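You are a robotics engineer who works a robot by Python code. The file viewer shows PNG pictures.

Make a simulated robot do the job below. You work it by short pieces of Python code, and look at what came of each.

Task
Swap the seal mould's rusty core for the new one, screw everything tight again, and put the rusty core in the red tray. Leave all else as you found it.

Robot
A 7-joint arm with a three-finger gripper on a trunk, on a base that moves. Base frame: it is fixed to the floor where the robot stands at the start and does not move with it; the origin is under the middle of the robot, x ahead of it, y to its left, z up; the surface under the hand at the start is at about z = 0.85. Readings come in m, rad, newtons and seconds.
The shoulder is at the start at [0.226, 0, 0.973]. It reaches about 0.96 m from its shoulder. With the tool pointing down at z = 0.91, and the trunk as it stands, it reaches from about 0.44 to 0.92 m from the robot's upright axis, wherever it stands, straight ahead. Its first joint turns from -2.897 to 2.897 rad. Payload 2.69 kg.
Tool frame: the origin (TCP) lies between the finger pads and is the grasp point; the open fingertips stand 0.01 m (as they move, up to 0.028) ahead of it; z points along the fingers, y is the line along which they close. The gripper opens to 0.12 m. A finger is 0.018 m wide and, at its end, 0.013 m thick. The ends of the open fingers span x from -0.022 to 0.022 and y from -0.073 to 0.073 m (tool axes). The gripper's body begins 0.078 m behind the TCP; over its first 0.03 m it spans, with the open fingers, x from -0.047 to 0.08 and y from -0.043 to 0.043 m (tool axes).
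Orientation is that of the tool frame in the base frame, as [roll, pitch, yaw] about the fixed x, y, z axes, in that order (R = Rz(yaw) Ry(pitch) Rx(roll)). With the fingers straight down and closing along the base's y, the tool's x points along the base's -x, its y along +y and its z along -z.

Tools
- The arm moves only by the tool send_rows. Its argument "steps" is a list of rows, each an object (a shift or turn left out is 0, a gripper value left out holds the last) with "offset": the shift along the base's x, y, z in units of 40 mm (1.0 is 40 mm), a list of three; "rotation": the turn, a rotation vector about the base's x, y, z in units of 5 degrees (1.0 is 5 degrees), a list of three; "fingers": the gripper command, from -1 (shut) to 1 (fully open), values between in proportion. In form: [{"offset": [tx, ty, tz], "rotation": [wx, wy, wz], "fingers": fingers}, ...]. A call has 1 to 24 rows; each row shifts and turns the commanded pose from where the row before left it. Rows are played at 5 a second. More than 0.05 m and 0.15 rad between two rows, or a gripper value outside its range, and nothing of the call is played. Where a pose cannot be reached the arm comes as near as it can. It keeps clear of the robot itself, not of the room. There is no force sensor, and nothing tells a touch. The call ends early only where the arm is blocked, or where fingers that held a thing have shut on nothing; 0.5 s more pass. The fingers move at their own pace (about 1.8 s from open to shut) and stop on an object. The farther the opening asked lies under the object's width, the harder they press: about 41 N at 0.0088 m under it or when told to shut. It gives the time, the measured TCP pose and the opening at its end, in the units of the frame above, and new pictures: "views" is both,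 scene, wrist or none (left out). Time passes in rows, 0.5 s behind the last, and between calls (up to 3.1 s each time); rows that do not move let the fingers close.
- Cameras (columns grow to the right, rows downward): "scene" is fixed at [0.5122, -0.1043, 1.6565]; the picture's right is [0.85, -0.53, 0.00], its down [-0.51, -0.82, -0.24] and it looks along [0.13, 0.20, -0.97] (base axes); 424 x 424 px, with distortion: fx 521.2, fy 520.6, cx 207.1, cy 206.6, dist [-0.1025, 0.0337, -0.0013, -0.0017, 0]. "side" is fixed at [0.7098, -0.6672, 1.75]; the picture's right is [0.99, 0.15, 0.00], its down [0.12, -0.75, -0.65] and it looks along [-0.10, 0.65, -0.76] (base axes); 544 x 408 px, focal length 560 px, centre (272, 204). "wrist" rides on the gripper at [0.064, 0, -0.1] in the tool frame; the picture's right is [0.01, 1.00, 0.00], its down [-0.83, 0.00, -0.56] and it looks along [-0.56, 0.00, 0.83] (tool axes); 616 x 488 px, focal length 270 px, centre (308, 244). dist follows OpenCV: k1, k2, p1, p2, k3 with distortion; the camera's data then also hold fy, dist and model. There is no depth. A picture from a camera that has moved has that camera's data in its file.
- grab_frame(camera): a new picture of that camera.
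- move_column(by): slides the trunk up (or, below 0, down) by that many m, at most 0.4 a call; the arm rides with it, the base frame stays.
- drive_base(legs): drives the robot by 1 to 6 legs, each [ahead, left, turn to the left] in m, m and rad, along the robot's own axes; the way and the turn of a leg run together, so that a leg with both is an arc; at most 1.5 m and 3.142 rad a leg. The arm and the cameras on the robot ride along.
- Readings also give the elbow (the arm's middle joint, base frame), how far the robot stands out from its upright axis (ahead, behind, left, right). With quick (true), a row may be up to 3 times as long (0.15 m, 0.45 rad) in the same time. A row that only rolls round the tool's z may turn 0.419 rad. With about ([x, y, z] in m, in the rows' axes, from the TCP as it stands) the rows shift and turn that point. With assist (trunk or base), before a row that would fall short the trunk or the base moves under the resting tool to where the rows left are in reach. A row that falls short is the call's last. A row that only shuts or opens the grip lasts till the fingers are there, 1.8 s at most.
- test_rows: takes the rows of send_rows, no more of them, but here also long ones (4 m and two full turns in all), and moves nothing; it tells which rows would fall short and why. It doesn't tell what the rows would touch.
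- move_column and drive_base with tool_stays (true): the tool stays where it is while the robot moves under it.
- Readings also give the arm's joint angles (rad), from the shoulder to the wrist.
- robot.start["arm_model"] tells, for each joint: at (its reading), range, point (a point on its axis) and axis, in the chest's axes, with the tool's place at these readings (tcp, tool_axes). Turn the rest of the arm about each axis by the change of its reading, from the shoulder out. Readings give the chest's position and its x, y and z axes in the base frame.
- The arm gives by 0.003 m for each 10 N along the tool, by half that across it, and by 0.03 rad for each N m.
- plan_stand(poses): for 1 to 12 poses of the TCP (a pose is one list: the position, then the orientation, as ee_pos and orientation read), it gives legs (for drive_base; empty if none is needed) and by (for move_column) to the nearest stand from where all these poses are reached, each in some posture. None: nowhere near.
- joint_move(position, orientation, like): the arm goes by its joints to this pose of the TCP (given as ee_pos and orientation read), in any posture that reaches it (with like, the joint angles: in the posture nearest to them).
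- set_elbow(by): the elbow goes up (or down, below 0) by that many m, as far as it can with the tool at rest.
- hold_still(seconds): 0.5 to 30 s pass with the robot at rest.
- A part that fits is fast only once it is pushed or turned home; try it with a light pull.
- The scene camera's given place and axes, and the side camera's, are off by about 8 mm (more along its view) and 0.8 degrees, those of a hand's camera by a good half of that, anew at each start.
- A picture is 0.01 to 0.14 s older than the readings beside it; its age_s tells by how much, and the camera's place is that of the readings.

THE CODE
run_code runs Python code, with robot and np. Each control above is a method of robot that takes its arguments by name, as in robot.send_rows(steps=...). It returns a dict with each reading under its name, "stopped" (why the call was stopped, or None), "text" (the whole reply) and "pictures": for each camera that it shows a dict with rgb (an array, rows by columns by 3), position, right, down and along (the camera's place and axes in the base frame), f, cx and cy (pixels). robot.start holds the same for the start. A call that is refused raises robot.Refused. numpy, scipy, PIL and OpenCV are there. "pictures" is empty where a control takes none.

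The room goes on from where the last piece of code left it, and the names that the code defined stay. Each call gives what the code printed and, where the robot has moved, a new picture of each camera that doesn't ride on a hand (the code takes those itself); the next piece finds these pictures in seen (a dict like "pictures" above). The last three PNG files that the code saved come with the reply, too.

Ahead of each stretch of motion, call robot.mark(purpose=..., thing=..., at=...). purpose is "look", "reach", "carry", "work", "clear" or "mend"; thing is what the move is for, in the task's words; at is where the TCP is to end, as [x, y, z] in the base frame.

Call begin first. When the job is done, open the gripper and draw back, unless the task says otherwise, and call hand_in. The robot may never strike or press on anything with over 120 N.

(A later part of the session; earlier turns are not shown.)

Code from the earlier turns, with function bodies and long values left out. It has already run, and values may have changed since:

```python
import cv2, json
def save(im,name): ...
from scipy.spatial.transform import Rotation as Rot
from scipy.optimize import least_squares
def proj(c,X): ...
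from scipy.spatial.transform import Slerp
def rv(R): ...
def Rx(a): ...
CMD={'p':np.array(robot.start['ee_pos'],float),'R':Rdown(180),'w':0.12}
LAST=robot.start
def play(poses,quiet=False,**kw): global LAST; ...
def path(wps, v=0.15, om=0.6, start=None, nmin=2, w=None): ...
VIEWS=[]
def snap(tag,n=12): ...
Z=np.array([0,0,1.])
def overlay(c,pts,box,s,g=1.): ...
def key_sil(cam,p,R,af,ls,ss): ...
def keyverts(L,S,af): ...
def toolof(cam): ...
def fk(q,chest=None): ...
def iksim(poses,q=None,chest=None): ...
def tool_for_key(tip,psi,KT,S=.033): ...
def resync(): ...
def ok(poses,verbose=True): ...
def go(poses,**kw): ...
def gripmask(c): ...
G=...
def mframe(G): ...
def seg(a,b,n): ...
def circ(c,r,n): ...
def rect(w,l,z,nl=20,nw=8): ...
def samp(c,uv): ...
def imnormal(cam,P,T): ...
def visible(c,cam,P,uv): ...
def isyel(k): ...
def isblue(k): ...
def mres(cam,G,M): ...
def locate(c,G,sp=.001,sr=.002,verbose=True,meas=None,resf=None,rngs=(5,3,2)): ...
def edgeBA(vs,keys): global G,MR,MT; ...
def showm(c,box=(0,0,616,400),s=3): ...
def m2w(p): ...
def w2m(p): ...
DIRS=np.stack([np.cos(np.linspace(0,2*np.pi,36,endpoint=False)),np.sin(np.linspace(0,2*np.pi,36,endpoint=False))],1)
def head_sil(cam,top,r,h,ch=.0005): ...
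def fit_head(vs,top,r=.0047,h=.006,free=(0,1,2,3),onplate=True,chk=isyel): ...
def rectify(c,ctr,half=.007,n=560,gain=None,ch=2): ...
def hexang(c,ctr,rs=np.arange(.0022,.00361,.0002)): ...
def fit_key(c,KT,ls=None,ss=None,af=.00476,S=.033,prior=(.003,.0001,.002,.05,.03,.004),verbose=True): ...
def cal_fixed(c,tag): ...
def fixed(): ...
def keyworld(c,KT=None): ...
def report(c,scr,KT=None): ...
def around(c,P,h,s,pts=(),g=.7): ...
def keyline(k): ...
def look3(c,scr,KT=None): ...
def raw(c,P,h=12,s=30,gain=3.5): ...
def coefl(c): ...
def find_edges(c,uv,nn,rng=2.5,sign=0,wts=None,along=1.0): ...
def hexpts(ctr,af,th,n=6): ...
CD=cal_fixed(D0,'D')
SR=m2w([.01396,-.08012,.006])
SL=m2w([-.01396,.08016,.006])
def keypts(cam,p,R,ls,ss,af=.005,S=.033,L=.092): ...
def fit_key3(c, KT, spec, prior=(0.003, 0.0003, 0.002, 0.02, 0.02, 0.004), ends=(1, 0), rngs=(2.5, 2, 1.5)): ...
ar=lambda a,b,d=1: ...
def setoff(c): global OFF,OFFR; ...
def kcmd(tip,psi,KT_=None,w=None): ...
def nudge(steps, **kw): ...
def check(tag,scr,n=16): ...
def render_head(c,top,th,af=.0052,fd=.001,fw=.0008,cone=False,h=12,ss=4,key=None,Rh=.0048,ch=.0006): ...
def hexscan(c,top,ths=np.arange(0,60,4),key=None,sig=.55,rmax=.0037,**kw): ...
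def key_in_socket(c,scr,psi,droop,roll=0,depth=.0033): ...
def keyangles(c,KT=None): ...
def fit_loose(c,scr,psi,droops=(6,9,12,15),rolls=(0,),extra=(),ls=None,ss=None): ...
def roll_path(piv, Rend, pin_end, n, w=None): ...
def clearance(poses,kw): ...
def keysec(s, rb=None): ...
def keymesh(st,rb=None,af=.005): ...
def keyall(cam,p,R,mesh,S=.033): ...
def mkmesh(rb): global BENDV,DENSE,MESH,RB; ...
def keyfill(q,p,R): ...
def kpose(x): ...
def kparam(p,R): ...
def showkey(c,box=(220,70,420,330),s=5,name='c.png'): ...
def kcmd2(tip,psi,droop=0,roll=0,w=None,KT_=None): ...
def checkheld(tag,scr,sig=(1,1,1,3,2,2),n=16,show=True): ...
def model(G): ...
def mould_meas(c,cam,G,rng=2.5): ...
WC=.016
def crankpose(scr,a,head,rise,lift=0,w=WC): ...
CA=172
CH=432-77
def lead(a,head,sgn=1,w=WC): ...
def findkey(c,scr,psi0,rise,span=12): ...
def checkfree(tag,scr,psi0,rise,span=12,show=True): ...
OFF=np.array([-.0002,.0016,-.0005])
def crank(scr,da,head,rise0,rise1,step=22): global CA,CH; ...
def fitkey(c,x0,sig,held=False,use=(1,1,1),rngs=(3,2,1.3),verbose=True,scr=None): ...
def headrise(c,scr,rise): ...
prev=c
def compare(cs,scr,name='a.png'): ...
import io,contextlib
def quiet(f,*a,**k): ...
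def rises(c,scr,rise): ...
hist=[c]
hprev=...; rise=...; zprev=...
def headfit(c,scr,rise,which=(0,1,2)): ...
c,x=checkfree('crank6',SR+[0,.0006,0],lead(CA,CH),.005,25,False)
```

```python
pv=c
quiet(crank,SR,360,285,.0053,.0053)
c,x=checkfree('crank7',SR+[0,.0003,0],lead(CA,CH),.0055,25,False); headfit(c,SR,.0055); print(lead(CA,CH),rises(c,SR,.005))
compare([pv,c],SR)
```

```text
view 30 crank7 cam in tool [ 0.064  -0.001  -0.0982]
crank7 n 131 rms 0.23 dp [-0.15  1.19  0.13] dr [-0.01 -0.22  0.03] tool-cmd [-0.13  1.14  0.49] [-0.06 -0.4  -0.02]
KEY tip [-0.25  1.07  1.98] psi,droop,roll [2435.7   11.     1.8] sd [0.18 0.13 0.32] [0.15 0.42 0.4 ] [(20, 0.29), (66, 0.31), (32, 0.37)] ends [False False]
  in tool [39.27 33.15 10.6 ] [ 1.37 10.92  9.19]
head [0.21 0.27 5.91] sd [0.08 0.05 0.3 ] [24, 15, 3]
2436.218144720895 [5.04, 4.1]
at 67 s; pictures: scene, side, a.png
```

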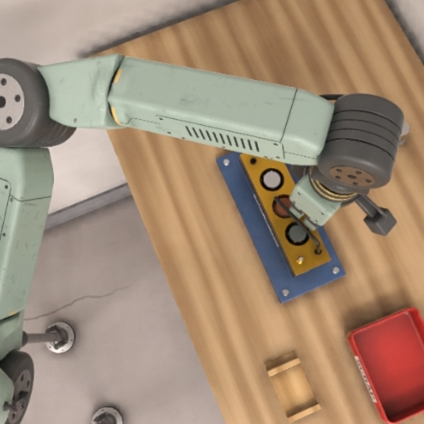

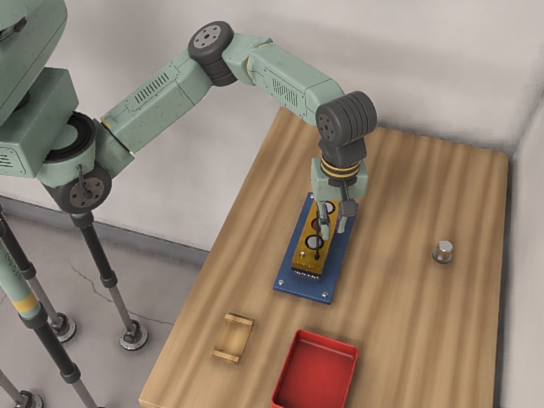

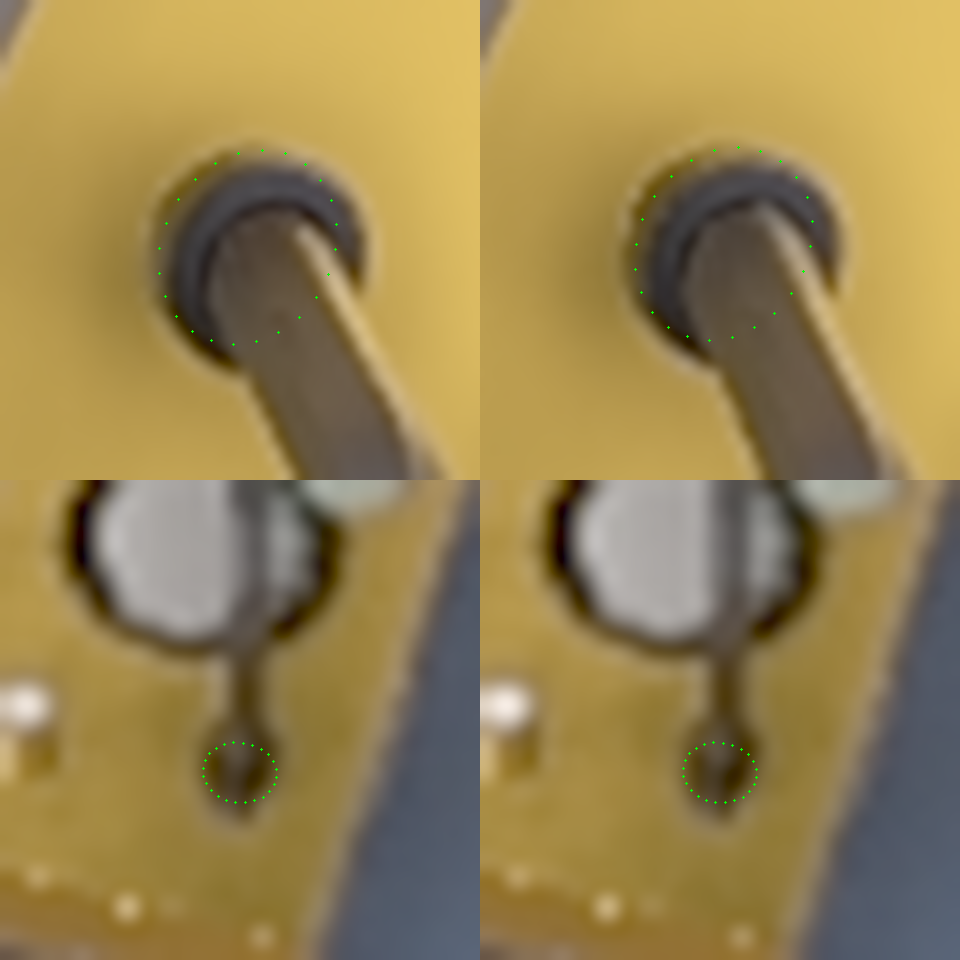

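```python
KTN=(np.array([.035,.0003,.0155]),np.eye(3))
def hop_to_grasp(x,away,KTg=KTN,droop=None,w=.022):
    xg=x.copy(); xg[5]*=.5
    if droop is not None: xg[4]=np.radians(droop)
    kp,kR=kpose(x); Rg=kpose(xg)[1]@KTg[1].T; lev=abs(KTg[0][0])
    pg=kp-kR[:,0]*lev-Rg@np.r_[0,KTg[0][1:]]-OFF
    top=max(pg[2]+.022,CMD['p'][2]+.02); p1=CMD['p']+away; p1[2]=top-.003
    pp=path([(p1,CMD['R']),(pg-Rg[:,2]*(top-pg[2]),Rg),(pg,Rg)],v=.06,om=.5); pp=[(p,R,WC if i<2 else w) for i,(p,R,_) in enumerate(pp)]
    print('clear',np.array(clearance(pp,(kp,kR)))); robot.mark(purpose='reach',thing='hex key',at=[float(v) for v in pg]); return pp
pp=hop_to_grasp(x,np.array([.004,0,0]),droop=9.5)
go(pp)
c,x=checkfree('pregrip',SR+[0,.0003,0],276,.005,15,False); showkey(c,(220,90,420,330),4)
```

```text
clear [-0.3  6.9  2.9  6.6 10.3  8.   7.8]
t 68.8 pos [0.6961, -0.0347, 0.9656] dp mm [ 0.1  3.2 -1.4] dR deg [0.1  0.   0.24] w 0.022 q [-0.944, 1.88, 1.23, 1.758, 1.117, 1.681, 0.539] chest [0.1264, -0.001, 0.9729]
view 31 pregrip cam in tool [ 0.0656  0.0004 -0.1004]
pregrip n 115 rms 0.16 dp [-0.41  0.4   1.07] dr [-0.06  0.   -0.05] tool-cmd [-0.8   2.43  0.3 ] [0.05 0.   0.1 ]
KEY tip [-0.14 -0.27 -0.61] psi,droop,roll [266.3   6.9   2.9] sd [0.25 0.4  0.59] [0.09 1.05 0.46] [(48, 0.45), (16, 0.43), (46, 0.41)] ends [False False]
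  in tool [38.77 -0.13 18.26] [ 0.42 -2.23  9.5 ]
at 69 s; pictures: scene, side, c.png
```

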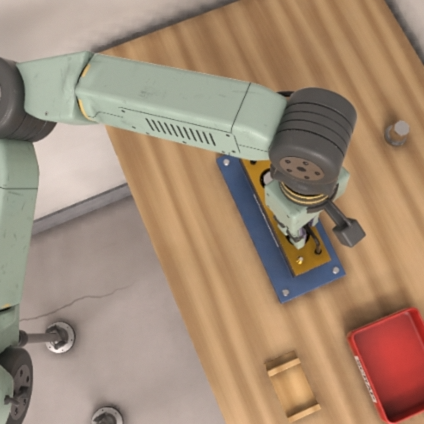

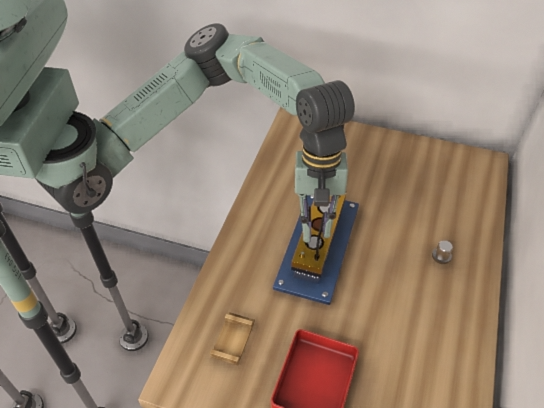

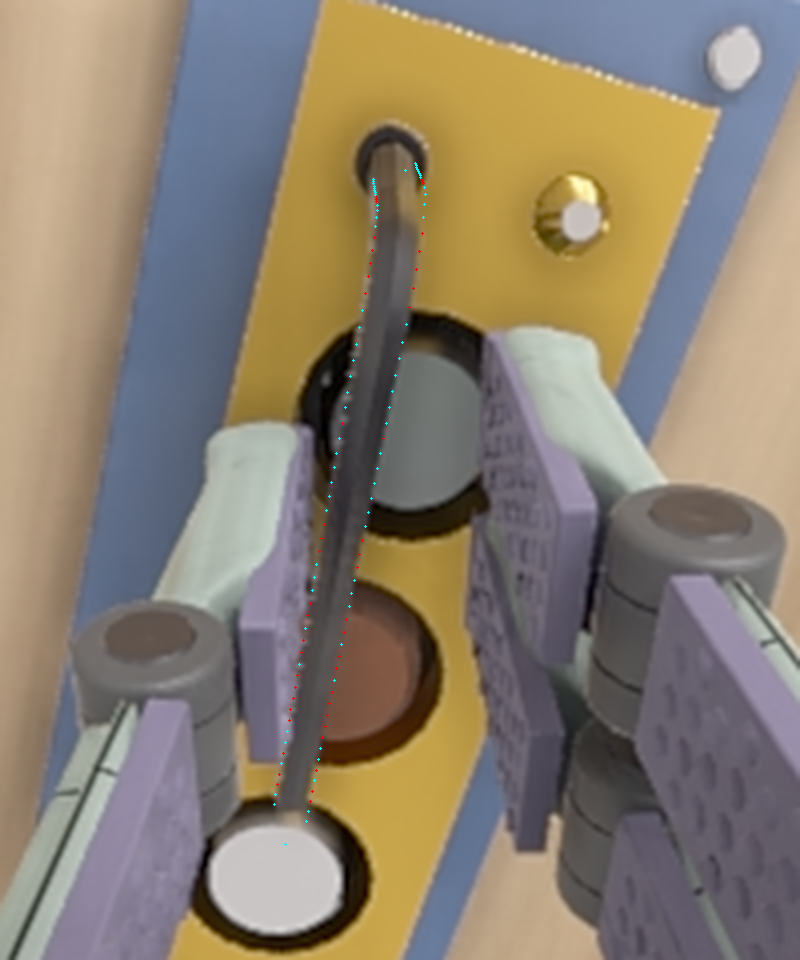

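```python
go([(CMD['p'],CMD['R'],.012),(CMD['p'],CMD['R'],0)])
c=snap('grip2',12); c['KT']=KTN; locate(c,G)
for dr in (8,10,12): x=fitkey(c,np.r_[SR+[0,.0003,.002],np.radians([275.7,dr,1])],(.3,.3,1,2,3,2),held=True,scr=SR,rngs=(5,3,2,1.3))
showkey(c,(220,90,420,330),4)
```

```text
t 70.4 pos [0.696, -0.0347, 0.9654] dp mm [ 0.   3.2 -1.6] dR deg [0.1  0.   0.12] w 0.005 q [-0.944, 1.88, 1.23, 1.758, 1.117, 1.681, 0.539] chest [0.1264, -0.001, 0.9729]
view 32 grip2 cam in tool [ 0.0657  0.0002 -0.1004]
grip2 n 90 rms 0.17 dp [-0.42  0.55  1.2 ] dr [-0.07 -0.02 -0.05] tool-cmd [-0.84  2.58  0.28] [ 0.03 -0.01  0.04]
KEY tip [-0.01  0.37  3.38] psi,droop,roll [275.5  16.5   2.6] sd [0.19 0.15 0.7 ] [0.11 0.53 0.41] [(17, 0.26), (30, 0.39), (18, 0.27)] ends [ True False]
  in tool [33.99  0.1  14.54] [1.68 7.01 0.12]
KEY tip [-0.03  0.35  2.49] psi,droop,roll [275.5  15.9   2.6] sd [0.2  0.15 0.7 ] [0.11 0.54 0.42] [(17, 0.24), (30, 0.45), (18, 0.28)] ends [ True False]
  in tool [34.21  0.1  15.37] [1.62 6.4  0.12]
KEY tip [0.03 0.32 2.24] psi,droop,roll [275.5  15.7   2.7] sd [0.19 0.15 0.65] [0.11 0.51 0.41] [(17, 0.23), (30, 0.46), (18, 0.27)] ends [ True False]
  in tool [34.31  0.11 15.61] [1.74 6.2  0.12]
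at 70 s; pictures: scene, side, c.png
```

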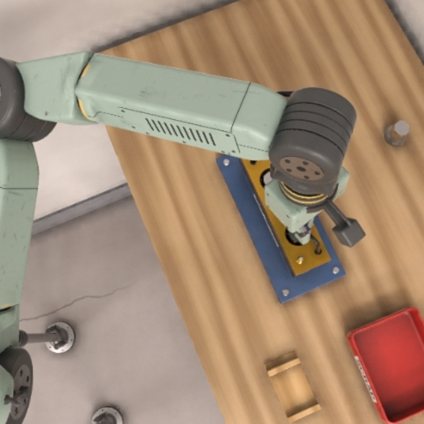

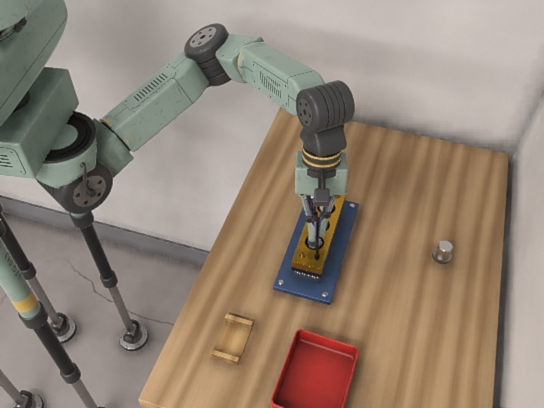

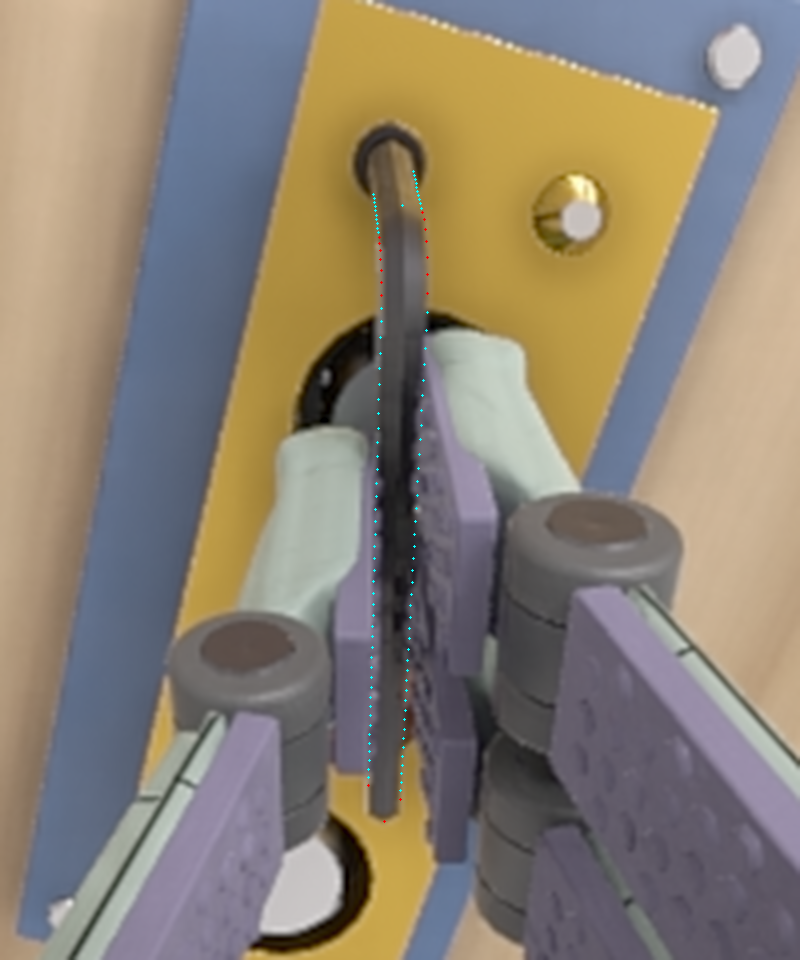

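```python
KT=(np.array([.0341,.0001,.0149]),Rot.from_euler('xyz',[1.5,6.7,.12],degrees=True).as_matrix())
OFF=np.array([-.0005,.002,0])
t0=SR+[0,.0003,.003]
W=[kcmd2(t0,275.5,6,.5),kcmd2(t0+Z*.012,275.5,2),kcmd2((SR+SL)/2+Z*.024,275.5),kcmd2(SL+[0,.007,.008],275.5)]
robot.mark(purpose='carry',thing='hex key to the left screw',at=[float(v) for v in W[-1][0]])
go(path([w[:2] for w in W],v=.09,om=.3))
c=snap('hoverL',40); c['KT']=KT; locate(c,G); x=fitkey(c,kparam(*keyworld(c,KT)),(1.5,1.5,1.5,1,2,2),held=True,scr=SL)
c['kx']=x; headfit(c,SL,0)
save(np.hstack([around(c,SL,28,10,[(proj(c['cam'],kpose(x)[0]+keyverts(.092,.033,.005)@kpose(x)[1].T),(255,0,0))],.55),rectify(c,SL,gain=3.5)]),'a.png'); print(hexang(c,SL-Z*.0007))
```

```text
t 74.0 pos [0.6968, 0.1222, 0.9831] dp mm [-0.1  3.1 -0.2] dR deg [ 0.06 -0.02 -0.19] w 0.005 q [-1.089, 1.957, 1.286, 1.625, 1.23, 1.909, 0.853] chest [0.1264, -0.001, 0.9729]
view 33 hoverL cam in tool [ 0.0644 -0.0004 -0.1004]
hoverL n 86 rms 0.21 dp [0.36 0.45 1.04] dr [0.06 0.01 0.06] tool-cmd [-0.01  2.81  1.23] [ 0.09 -0.01 -0.11]
KEY tip [0.42 7.57 8.69] psi,droop,roll [-84.6  -0.7  -0.1] sd [0.11 0.24 0.67] [0.1  0.53 0.21] [(41, 0.23), (10, 0.25), (52, 0.29)] ends [ True False]
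  in tool [34.8   0.05 15.31] [1.35 6.12 0.12]
head [-0.01  0.12 -0.11] sd [0.04 0.07 0.21] [36, 35, 36]
[[ 2.2 13.2  2.5 47.7]
 [ 2.4 16.6  4.6 47.6]
 [ 2.6 21.1  6.1 47.7]
 [ 2.8 25.6  6.1 47.8]
 [ 3.  29.4  4.5 48. ]
 [ 3.2 31.8  2.2 48.7]
 [ 3.4 31.9  0.6 52.1]
 [ 3.6 29.7  0.4 59.3]]
at 74 s; pictures: scene, side, a.png
```

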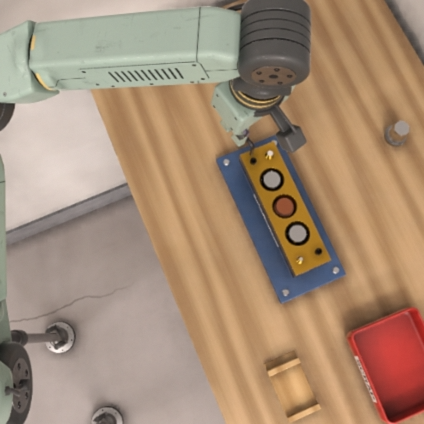

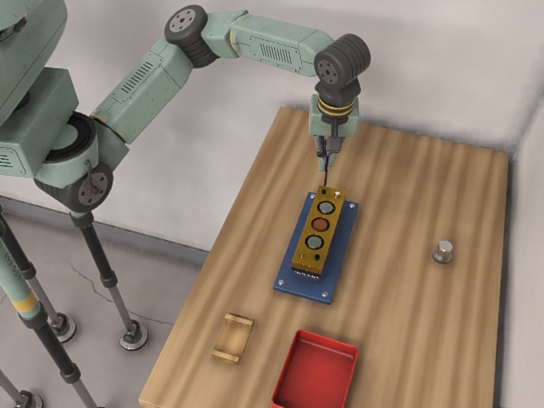

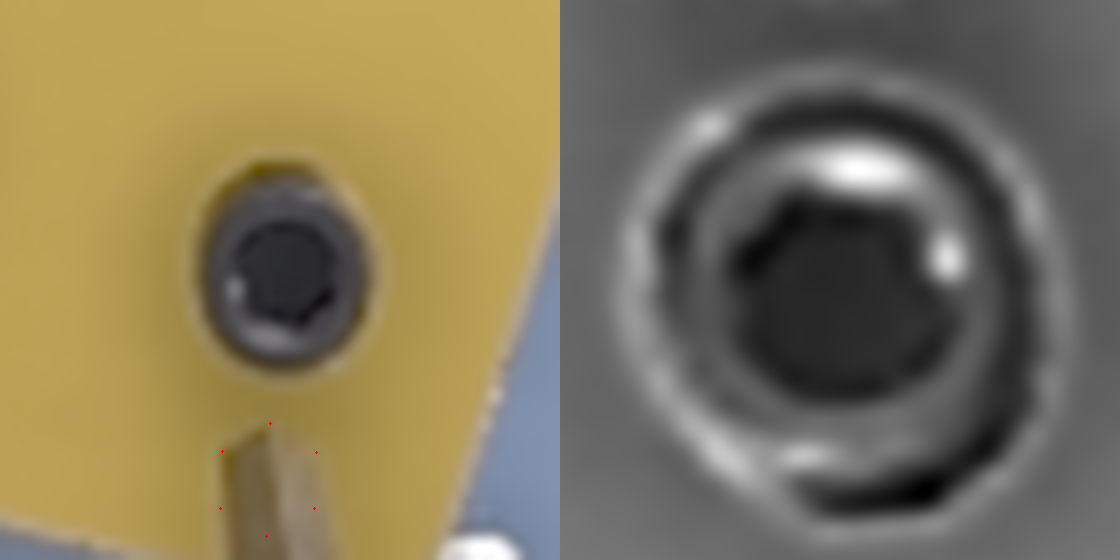

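```python
KT=(np.array([.0347,.00005,.0152]),Rot.from_euler('xyz',[1.35,6.2,.12],degrees=True).as_matrix()); setoff(c); OFFR=np.eye(3)
SL=m2w([-.01396,.0802,.006])
pp=[kcmd2(SL+[0,.005,.007],279),kcmd2(SL+[0,.002,.0055],284),kcmd2(SL+[0,.0003,.004],287),kcmd2(SL+[0,0,.0025],288),kcmd2(SL+[0,0,.001],288)]
robot.mark(purpose='work',thing='hex key into the left screw',at=[float(v) for v in kcmd2(SL-Z*.0037,288)[0]])
go(pp)
def tipcheck(tag,scr,show=True):
    c=snap(tag,12); c['KT']=KT; locate(c,G); d=report(c,scr,KT); k=keyworld(c,KT)
    if show: save(around(c,scr,24,12,[(proj(c['cam'],k[0]+keyverts(.092,.033,.005)@k[1].T),(255,0,0)),(proj(c['cam'],circ(scr,.0043,24)[0]),(0,255,0))],.55),'a.png')
    return c,d*1e3
c,d=tipcheck('mouthL',SL)
```

```text
t 75.2 pos [0.6886, 0.1123, 0.9763] dp mm [-0.7  1.6  1.1] dR deg [-0.11 -0.27  0.15] w 0.005 q [-1.098, 1.969, 1.306, 1.656, 1.187, 1.88, 0.607] chest [0.1264, -0.001, 0.9729]
view 34 mouthL cam in tool [ 0.0658 -0.0009 -0.0991]
mouthL n 104 rms 0.3 dp [0.42 0.81 0.82] dr [ 0.14  0.02 -0.01] tool-cmd [0.07 1.17 1.64] [ 0.04 -0.2   0.15]
tip-screw mm [ 0.35 -1.58  1.43] psi 288.1 lean deg [0.2  0.04]
at 75 s; pictures: scene, side, a.png
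```

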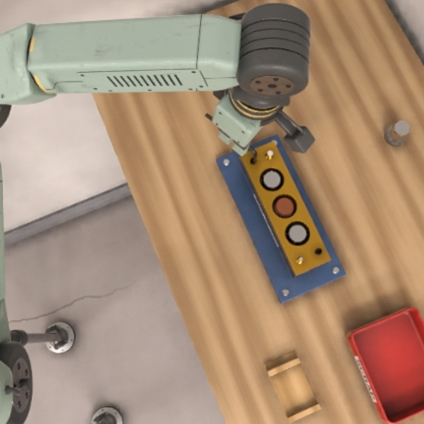

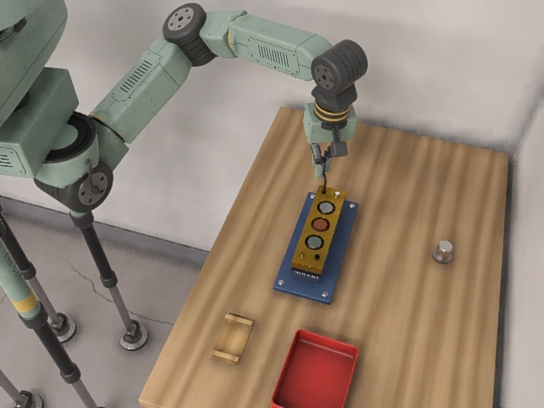

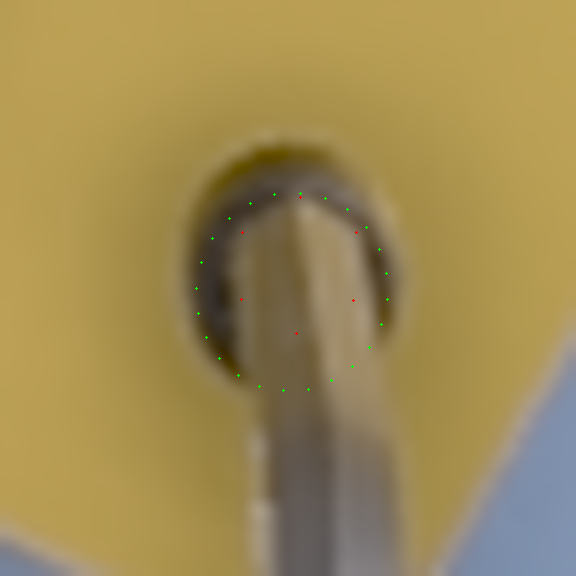

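```python
nudge([(-.3,1.1,-.4),(-.35,1.35,-1.4),(-.35,1.35,-2.6),(-.35,1.35,-4),(-.35,1.35,-5.4),(-.35,1.35,-6.2)])
c,d=tipcheck('inL',SL)
```

```text
t 76.5 pos [0.6887, 0.1139, 0.9707] dp mm [-0.2  1.9  1.7] dR deg [-0.4  -0.12  0.01] w 0.005 q [-1.105, 1.958, 1.309, 1.662, 1.192, 1.873, 0.613] chest [0.1262, -0.0011, 0.9729]
view 35 inL cam in tool [ 0.064  -0.0003 -0.1004]
inL n 100 rms 0.22 dp [0.92 0.7  0.64] dr [0.13 0.02 0.03] tool-cmd [0.6  2.01 2.79] [-0.27 -0.16 -0.01]
tip-screw mm [ 0.4   0.3  -3.46] psi 288.0 lean deg [ 0.16 -0.27]
at 77 s; pictures: scene, side, a.png
```

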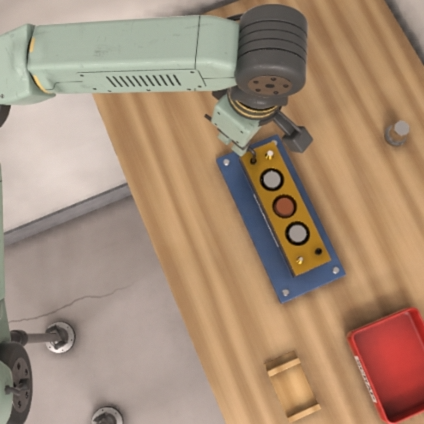

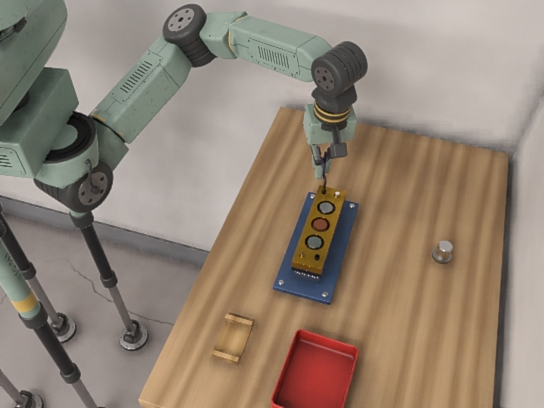

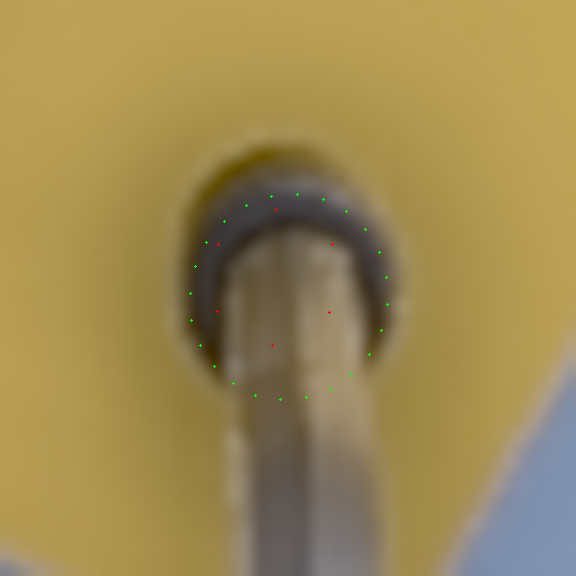

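```python
OFF=np.array([.0002,.0018,.0008])
pp=[kcmd2(SL-Z*.005,s) for s in (291,294,298,302,307,313,319,323)]
robot.mark(purpose='work',thing='left screw, loosen with the hex key',at=[float(v) for v in pp[-1][0]])
go(pp); c,d=tipcheck('crackL',SL); print(LAST['elbow'])
lag=np.degrees(rv(c['tool'][1]@CMD['R'].T))[2]
assert abs(lag)<.5 and d[2]<-2.8
p0,R0,_=kcmd2(SL-Z*.0035,322,2)
go([(p0,R0,0),(p0,R0,WC)])
c,x=checkfree('relL',SL,319,0,10,False); showkey(c,(220,90,420,330),3)
```

```text
t 78.5 pos [0.6736, 0.1006, 0.9712] dp mm [0.8 0.2 1.6] dR deg [ 0.04 -0.41 -0.02] w 0.005 q [-1.136, 2.028, 1.356, 1.686, 1.068, 1.817, 0.007] chest [0.1261, -0.001, 0.9729]
view 36 crackL cam in tool [ 0.0631 -0.0019 -0.099 ]
crackL n 140 rms 0.26 dp [-0.78  1.57  0.84] dr [ 0.21  0.01 -0.07] tool-cmd [0.2  2.19 2.23] [ 0.26 -0.33 -0.14]
tip-screw mm [ 0.25  0.56 -3.51] psi 322.9 lean deg [0.33 0.26]
[0.3892, 0.2777, 1.1382]
t 79.1 pos [0.6731, 0.1031, 0.9712] dp mm [1.3 1.1 1.3] dR deg [ 0.26 -0.3   0.18] w 0.0161 q [-1.161, 2.014, 1.337, 1.707, 1.077, 1.792, 0.019] chest [0.1264, -0.001, 0.9729]
view 37 relL cam in tool [ 0.0646 -0.001  -0.0981]
relL n 137 rms 0.26 dp [-0.38  1.36  0.22] dr [ 0.11  0.01 -0.02] tool-cmd [1.49 2.01 0.77] [ 0.37 -0.32  0.22]
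KEY tip [-0.46 -0.64 -2.95] psi,droop,roll [317.    8.3  -0.7] sd [0.13 0.13 0.31] [0.05 0.26 0.27] [(111, 0.2), (30, 0.13), (46, 0.11)] ends [ True False]
  in tool [30.28  1.21 15.3 ] [ 0.51 12.34  5.49]
at 79 s; pictures: scene, side, a.png, c.png
```

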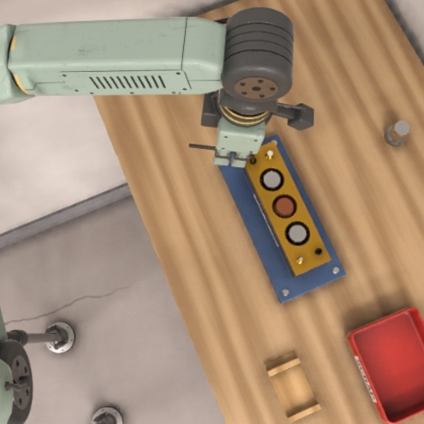

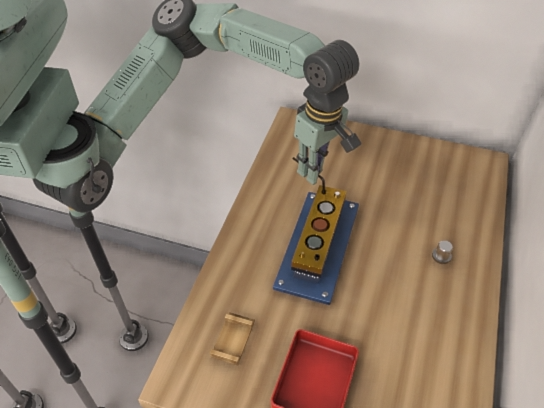

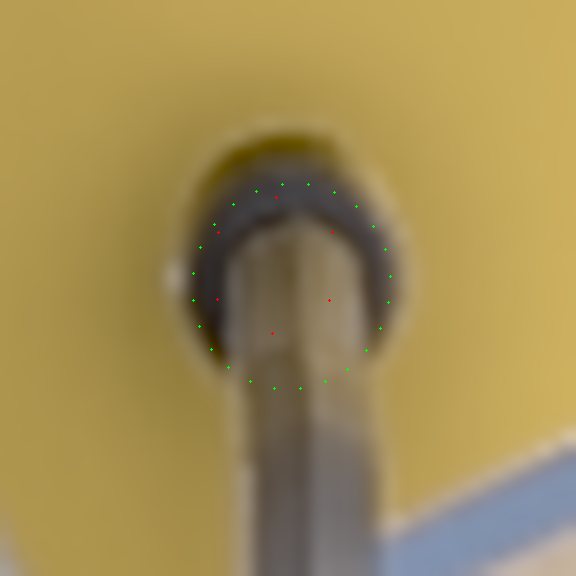

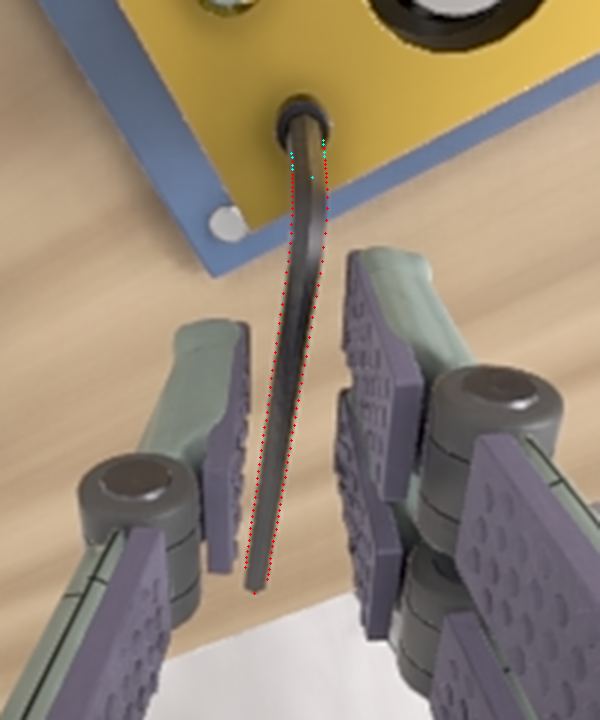

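```python
OFF=np.array([0,.0018,.0002]); WHAT='left screw, crank it out with the hex key'
def hop_behind(scr,x,sgn,head,rise):
    global CA,CH
    a=np.degrees(x[3])-180; CA=a-sgn*30; CH=head
    while sgn*(lead(CA,CH,sgn)-180-a)>-9: CA-=sgn
    pp=path([(CMD['p']+Z*.019,CMD['R']),crankpose(scr,CA+sgn*4,head,rise,.024)[:2],crankpose(scr,CA,head,rise)[:2]],v=.07,om=.7,w=WC)
    print('clear',np.array(clearance(pp,kpose(x)))); return pp
def crank(scr,da,head,rise0,rise1,step=22,pre=()):
    global CA,CH
    n=int(np.ceil(abs(da)/step))+1; wt=np.ones(n); wt[0]=.35; wt[1]=.65; wt[-1]=.35; wt[-2]=.75; t=np.cumsum(wt)/wt.sum()
    pp=list(pre)+[crankpose(scr,CA+da*s,CH+(head-CH)*s,rise0+(rise1-rise0)*s) for s in t]
    robot.mark(purpose='work',thing=WHAT,at=[float(v) for v in pp[-1][0]])
    go(pp,quiet=True); CA+=da; CH=head
def crankcheck(scr,psi0,sgn,rise):
    (c,x),t=quiet(checkfree,'crank',scr,lead(CA,CH,sgn),rise,20,False); h,t2=quiet(headfit,c,scr,rise)
    print('turns %.2f'%((np.degrees(x[3])-psi0)/360),'lead diff %.1f'%(np.degrees(x[3])-lead(CA,CH,sgn)),[l for l in t.splitlines() if l.startswith('KEY')][0],t2.strip()); return c,x,h
pre=hop_behind(SL,x,1,310,0.0001)
crank(SL,305,285,.0001,.001,20,pre); c,x,h=crankcheck(SL,290,1,.001)
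rise=.001
for da,hd in((400,260),(420,225)):
    if np.degrees(x[4])>11.5 or abs(np.degrees(x[3])-lead(CA,CH))>12: print('halt'); break
    crank(SL,da,hd,rise,rise+da/360e3); rise+=da/360e3; c,x,h=crankcheck(SL,290,1,rise)
print(CA,CH,LAST['elbow']); showkey(c,(100,0,520,380),2)
```

```text
clear [2.6 9.2 6.3 6.9 5.2 2.1 2.7]
turns 0.91 lead diff -1.9 KEY tip [ 0.18 -0.4  -1.85] psi,droop,roll [618.1   9.6   4.9] sd [0.17 0.08 0.14] [0.08 0.15 0.36] [(58, 0.17), (92, 0.18), (92, 0.13)] ends [ True  True] head [0.01 0.05 0.72] sd [0.08 0.05 0.21] [20, 15, 9]
turns 2.04 lead diff 1.8 KEY tip [ 1.33 -1.79  0.65] psi,droop,roll [1024.4    7.6    3.1] sd [0.19 0.48 0.33] [0.04 0.32 0.59] [(84, 0.09), (24, 0.24), (114, 0.11)] ends [False False] head [-0.12  0.19  2.  ] sd [0.06 0.08 0.34] [9, 16, 9]
turns 3.16 lead diff -4.7 KEY tip [-0.18  0.18 -0.07] psi,droop,roll [1426.1    7.9    5.7] sd [0.14 0.34 0.37] [0.16 0.36 0.64] [(35, 0.16), (104, 0.18)] ends [False  True] head [-0.08  0.13  2.56] sd [0.21 0.12 0.47] [10, 18, 1]
1228.9920300636102 225 [0.3618, 0.3089, 1.1011]
at 94 s; pictures: scene, side, c.png
```

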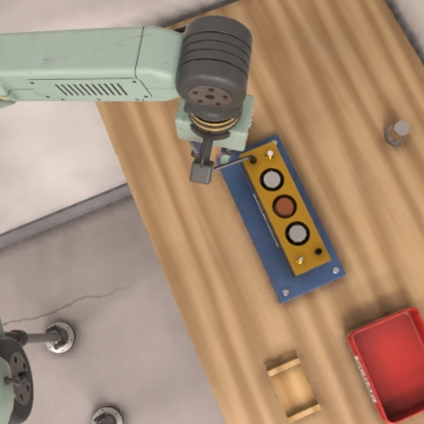

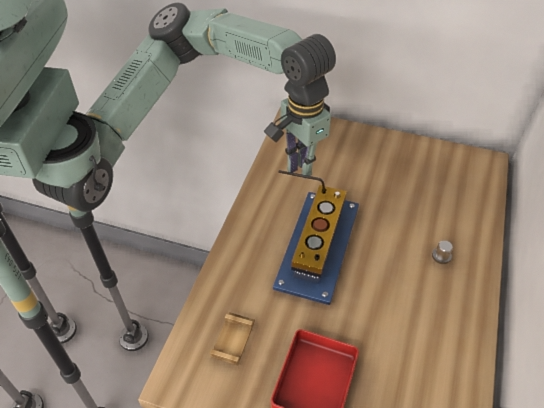

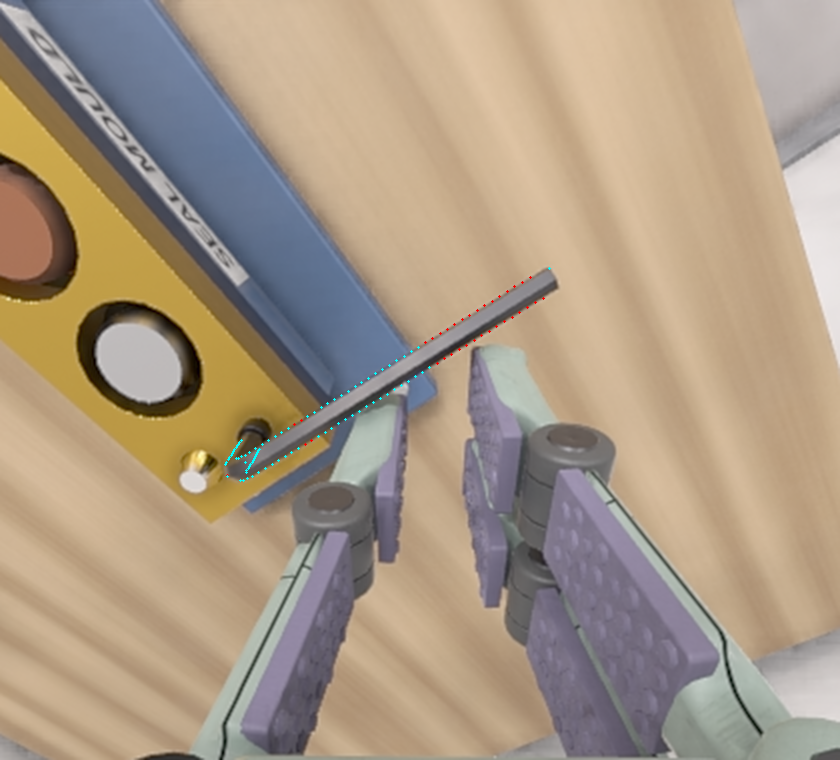

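```python
crank(SL,270,200,rise,rise+.00075); rise+=.00075; c,x,h=crankcheck(SL,290,1,rise)
assert np.degrees(x[4])<11.5
da=270
while lead(CA+da,178)>1968: da-=1
crank(SL,da,178,rise,rise+.00075); rise+=.00075; c,x,h=crankcheck(SL,290,1,rise)
a=x[3]-np.pi; away=.004*np.array([np.sin(a),-np.cos(a),0]); xx=x.copy(); xx[3]-=np.radians(2)
pp=hop_to_grasp(xx,away,droop=8)
go(pp)
c,x=checkfree('pregripL',SL,np.degrees(x[3])-1800,rise,12,False); showkey(c,(220,90,420,330),3); print(LAST['text'].splitlines()[6])
```

```text
turns 3.93 lead diff -3.9 KEY tip [ 0.25 -0.05  2.3 ] psi,droop,roll [1706.3    9.9    6.3] sd [0.17 0.16 0.47] [0.12 0.5  0.37] [(81, 0.24), (60, 0.15), (102, 0.21)] ends [ True False] head [-0.02  0.04  4.04] sd [0.07 0.06 0.31] [22, 16, 4]
turns 4.65 lead diff -2.2 KEY tip [-0.3  -0.38  1.77] psi,droop,roll [1965.5    8.5    6.6] sd [0.14 0.33 0.3 ] [0.15 0.25 0.72] [(48, 0.28), (70, 0.17)] ends [ True  True] head [0.04 0.14 4.06] sd [0.11 0.19 0.8 ] [20, 17, 1]
clear [-2.9  5.8  4.   4.4  8.9 10.   7.9  7.8]
t 101.7 pos [0.7403, 0.0717, 0.9701] dp mm [ 0.4 -0.6  2.4] dR deg [-0.13  0.18 -0.23] w 0.0219 q [-0.869, 1.888, 1.333, 1.372, 1.187, 1.97, 2.812] chest [0.126, -0.0006, 0.9715]
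view 43 pregripL cam in tool [ 0.0632  0.0017 -0.1004]
pregripL n 203 rms 0.32 dp [0.16 0.62 0.54] dr [-0.02  0.07  0.07] tool-cmd [1.05 1.31 3.38] [-0.15  0.22 -0.2 ]
KEY tip [-0.4  -0.32  1.74] psi,droop,roll [167.3   8.9  -0. ] sd [0.11 0.26 0.23] [0.05 0.22 0.48] [(85, 0.22), (24, 0.16), (92, 0.12)] ends [ True False]
  in tool [35.52 -2.88 18.62] [-2.97  0.53 -4.  ]
joints allow a turn about the tool's z of: [0.175, -5.934]
at 102 s; pictures: scene, side, c.png
```

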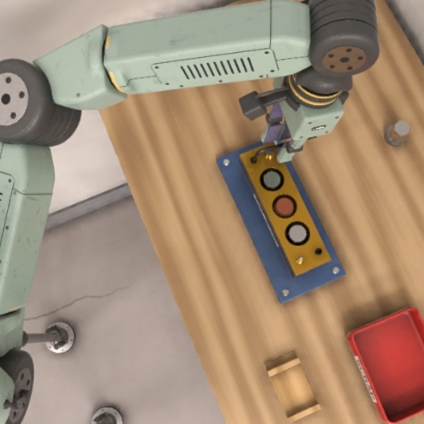

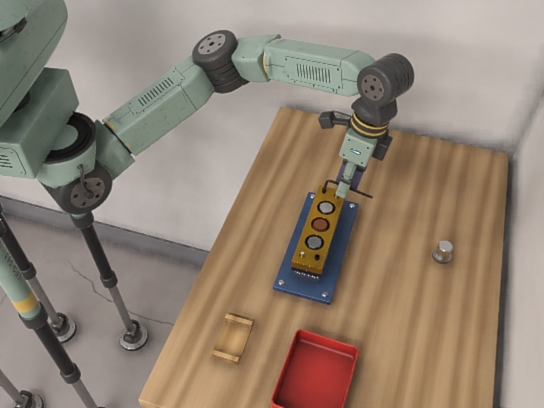

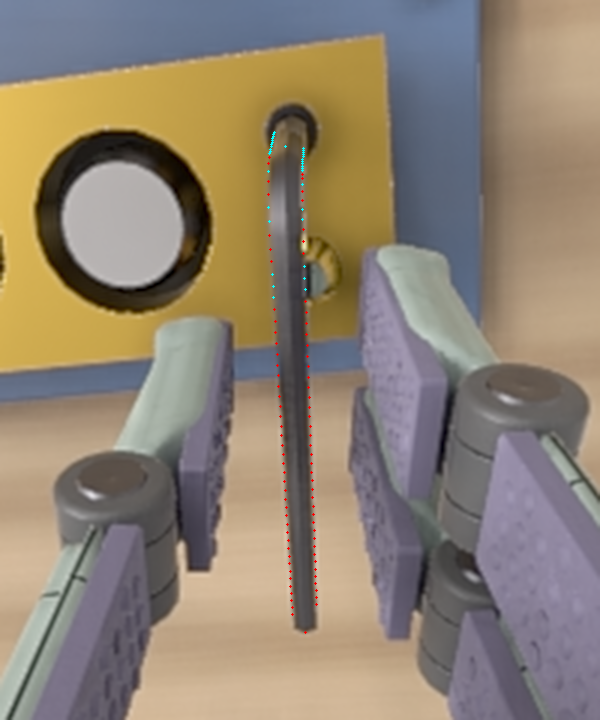

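```python
def close_on(c,x,KTg):
    kp,kR=kpose(x); Rg=kR@KTg[1].T; pg=kp-Rg@KTg[0]-(c['tool'][0]-CMD['p'])
    go([((CMD['p']+pg)/2,Slerp([0,1],Rot.from_matrix([CMD['R'],Rg]))(.5).as_matrix(),.016),(pg,Rg,.012),(pg,Rg,0)])
KTg=(np.array([.035,.0002,.018]),Rx(1))
close_on(c,x,KTg)
c=snap('grip3',12); c['KT']=KTg; locate(c,G); x=fitkey(c,x,(.3,.3,1,2,3,2),held=True,scr=SL,rngs=(4,3,2,1.3)); showkey(c,(220,90,420,330),3)
```

```text
t 103.3 pos [0.7389, 0.0714, 0.9705] dp mm [0.  0.8 3.7] dR deg [0.21 0.09 0.  ] w 0.0047 q [-0.857, 1.918, 1.363, 1.395, 1.21, 1.976, 2.733] chest [0.126, -0.0006, 0.9715]
view 44 grip3 cam in tool [ 0.0647 -0.0005 -0.0989]
grip3 n 220 rms 0.28 dp [1.32 0.93 0.23] dr [-0.05  0.01  0.08] tool-cmd [0.65 2.09 3.73] [0.12 0.1  0.08]
KEY tip [-0.04  0.98  1.51] psi,droop,roll [167.2   8.9  -1.7] sd [0.12 0.24 0.28] [0.08 0.25 0.57] [(23, 0.38), (30, 0.26), (94, 0.13)] ends [ True False]
  in tool [34.26 -0.05 18.56] [-0.54 -0.13  0.12]
at 103 s; pictures: scene, side, c.png
```

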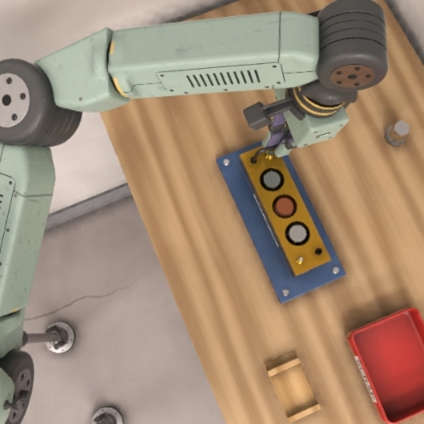

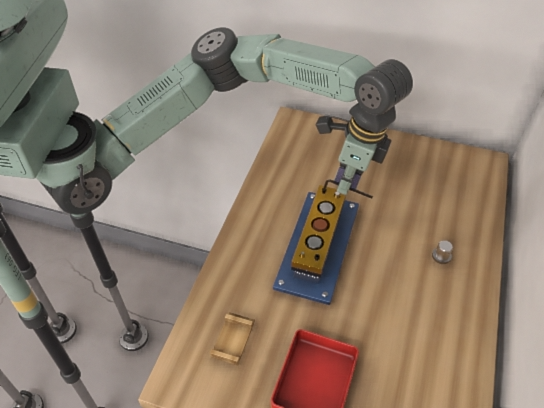

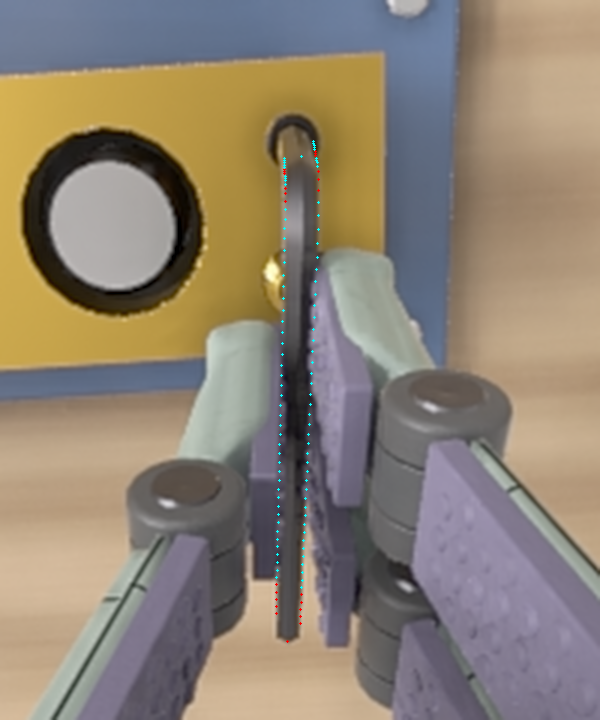

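```python
KT=(np.array([.0343,0,.0185]),Rot.from_euler('xyz',[0,0,.12],degrees=True).as_matrix()); OFF=np.array([.0003,.0018,.0012])
t=SL-Z*.0004
pp=[kcmd2(t,167.5,6,-1),kcmd2(t,170,3,-.5)]+[kcmd2(t,s) for s in np.r_[np.linspace(176,326,19),330]]
p2=[kcmd2(t+Z*.0003,s) for s in np.r_[334,np.linspace(342,472,17),476]]
robot.mark(purpose='work',thing='left screw, unscrew with the hex key',at=[float(v) for v in p2[-1][0]])
assert ok(pp+p2)
play(pp); c,d=tipcheck('lastL1',SL,False); c['fixed']=fixed(); c['kx']=kparam(*keyworld(c,KT)); headfit(c,SL,.005); c1=c
play(p2); c,d=tipcheck('lastL2',SL,False); c['fixed']=fixed(); c['kx']=kparam(*keyworld(c,KT)); headfit(c,SL,.005)
compare([c1,c],SL)
```

```text
t 108.0 pos [0.6704, 0.0987, 0.9774] dp mm [1.4 1.3 4. ] dR deg [ 0.27 -0.29  0.03] w 0.0047 q [-1.208, 2.005, 1.285, 1.765, 1.087, 1.742, -0.14] chest [0.1261, 0.0002, 0.9737]
view 45 lastL1 cam in tool [ 0.064   0.0001 -0.0983]
lastL1 n 151 rms 0.3 dp [-0.88  0.99 -0.19] dr [ 0.09 -0.   -0.05] tool-cmd [0.65 1.66 3.2 ] [ 0.39 -0.25 -0.07]
tip-screw mm [0.55 0.18 1.61] psi 329.9 lean deg [0.25 0.39]
head [0.07 0.22 3.24] sd [0.07 0.15 0.44] [8, 12, 6]
t 112.2 pos [0.7144, 0.0501, 0.9751] dp mm [0.6 0.6 1.4] dR deg [-0.12  0.11  0.13] w 0.0047 q [-1.019, 2.044, 1.377, 1.625, 1.08, 1.717, -2.721] chest [0.126, 0.0004, 0.9731]
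view 46 lastL2 cam in tool [ 0.0651 -0.0006 -0.1016]
lastL2 n 105 rms 0.2 dp [0.09 0.22 0.67] dr [ 0.37 -0.06  0.05] tool-cmd [0.46 1.77 3.05] [0.3  0.07 0.2 ]
tip-screw mm [-0.01  0.18  1.93] psi 116.2 lean deg [-0.07  0.3 ]
head [0.2  0.06 3.45] sd [0.17 0.08 0.56] [8, 16, 1]
at 112 s; pictures: scene, side, a.png
```

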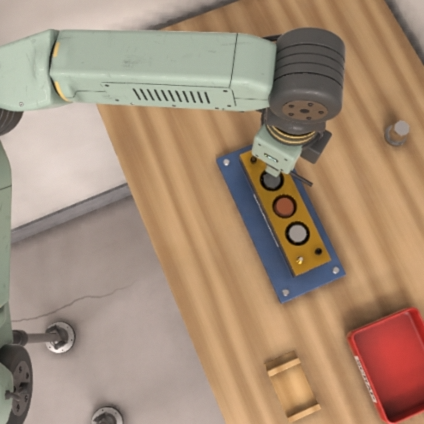

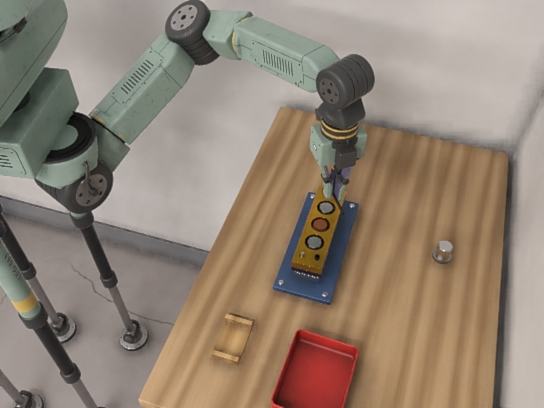

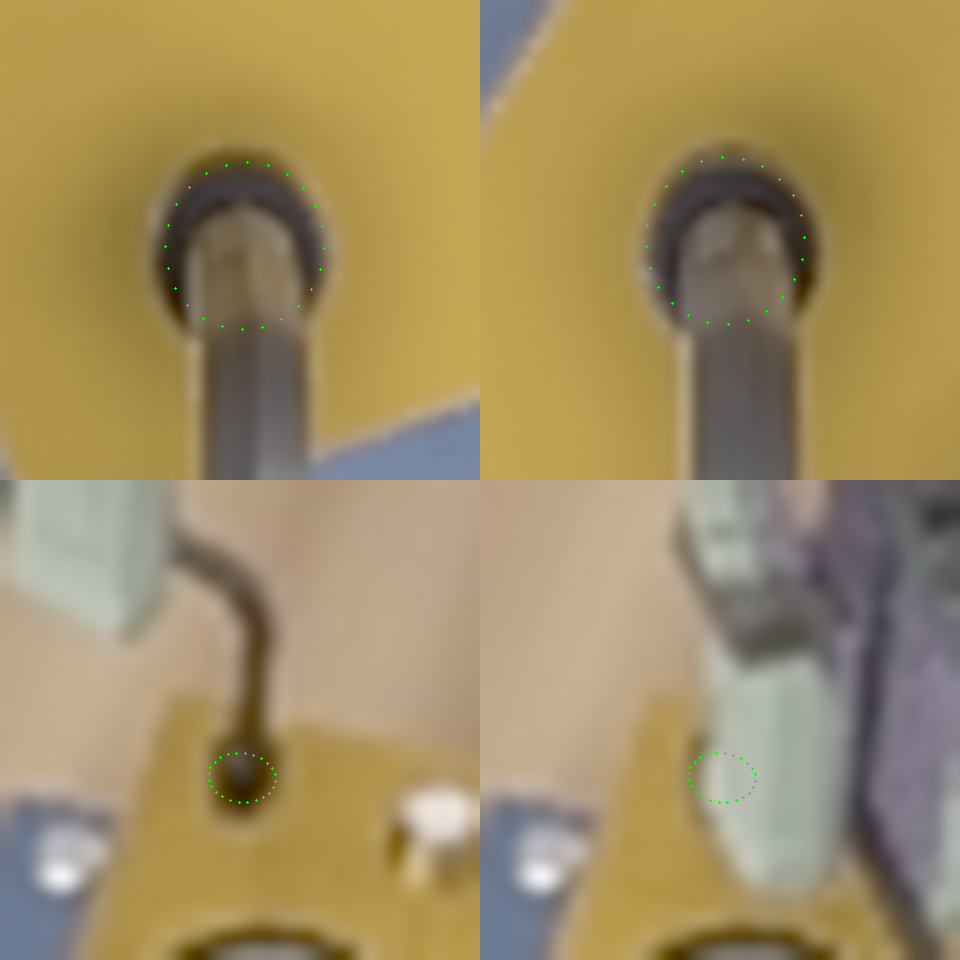

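```python
def sidepos(c,scr,rise):
    P=head_sil(c['cam'],scr+Z*rise,.00478,.006); i=[35,0,1,17,18,19]; Q,g=find_edges(c,P[i],DIRS[i],2,1,wts=(.6,.4,0),along=.3); e=((Q-P[i])*DIRS[i]).sum(1)
    mm=((scr+Z*rise-c['cam']['position'])@c['cam']['along'])/269.9*1e3; return round((e[:3].mean()-e[3:].mean())/2*mm,2),round((e[:3].mean()+e[3:].mean())*mm,2)
for i,r in ((33,0),(35,0),(36,.0001),(37,.0001),(43,.0047),(44,.0047),(45,.0051),(46,.0053),(31,.0052),(32,.0052)): print(VIEWS[i]['tag'],sidepos(VIEWS[i],SL if i>32 else SR,r))
```

```text
hoverL (np.float64(0.06), np.float64(0.16))
inL (np.float64(0.04), np.float64(-0.08))
crackL (np.float64(0.09), np.float64(0.04))
relL (np.float64(0.07), np.float64(-0.14))
pregripL (np.float64(-0.05), np.float64(-0.03))
grip3 (np.float64(0.17), np.float64(-0.11))
lastL1 (np.float64(-0.28), np.float64(-0.02))
lastL2 (np.float64(0.33), np.float64(-0.11))
pregrip (np.float64(-0.07), np.float64(0.16))
grip2 (np.float64(-0.18), np.float64(0.21))
at 112 s; pictures: none, as the robot has not moved
```

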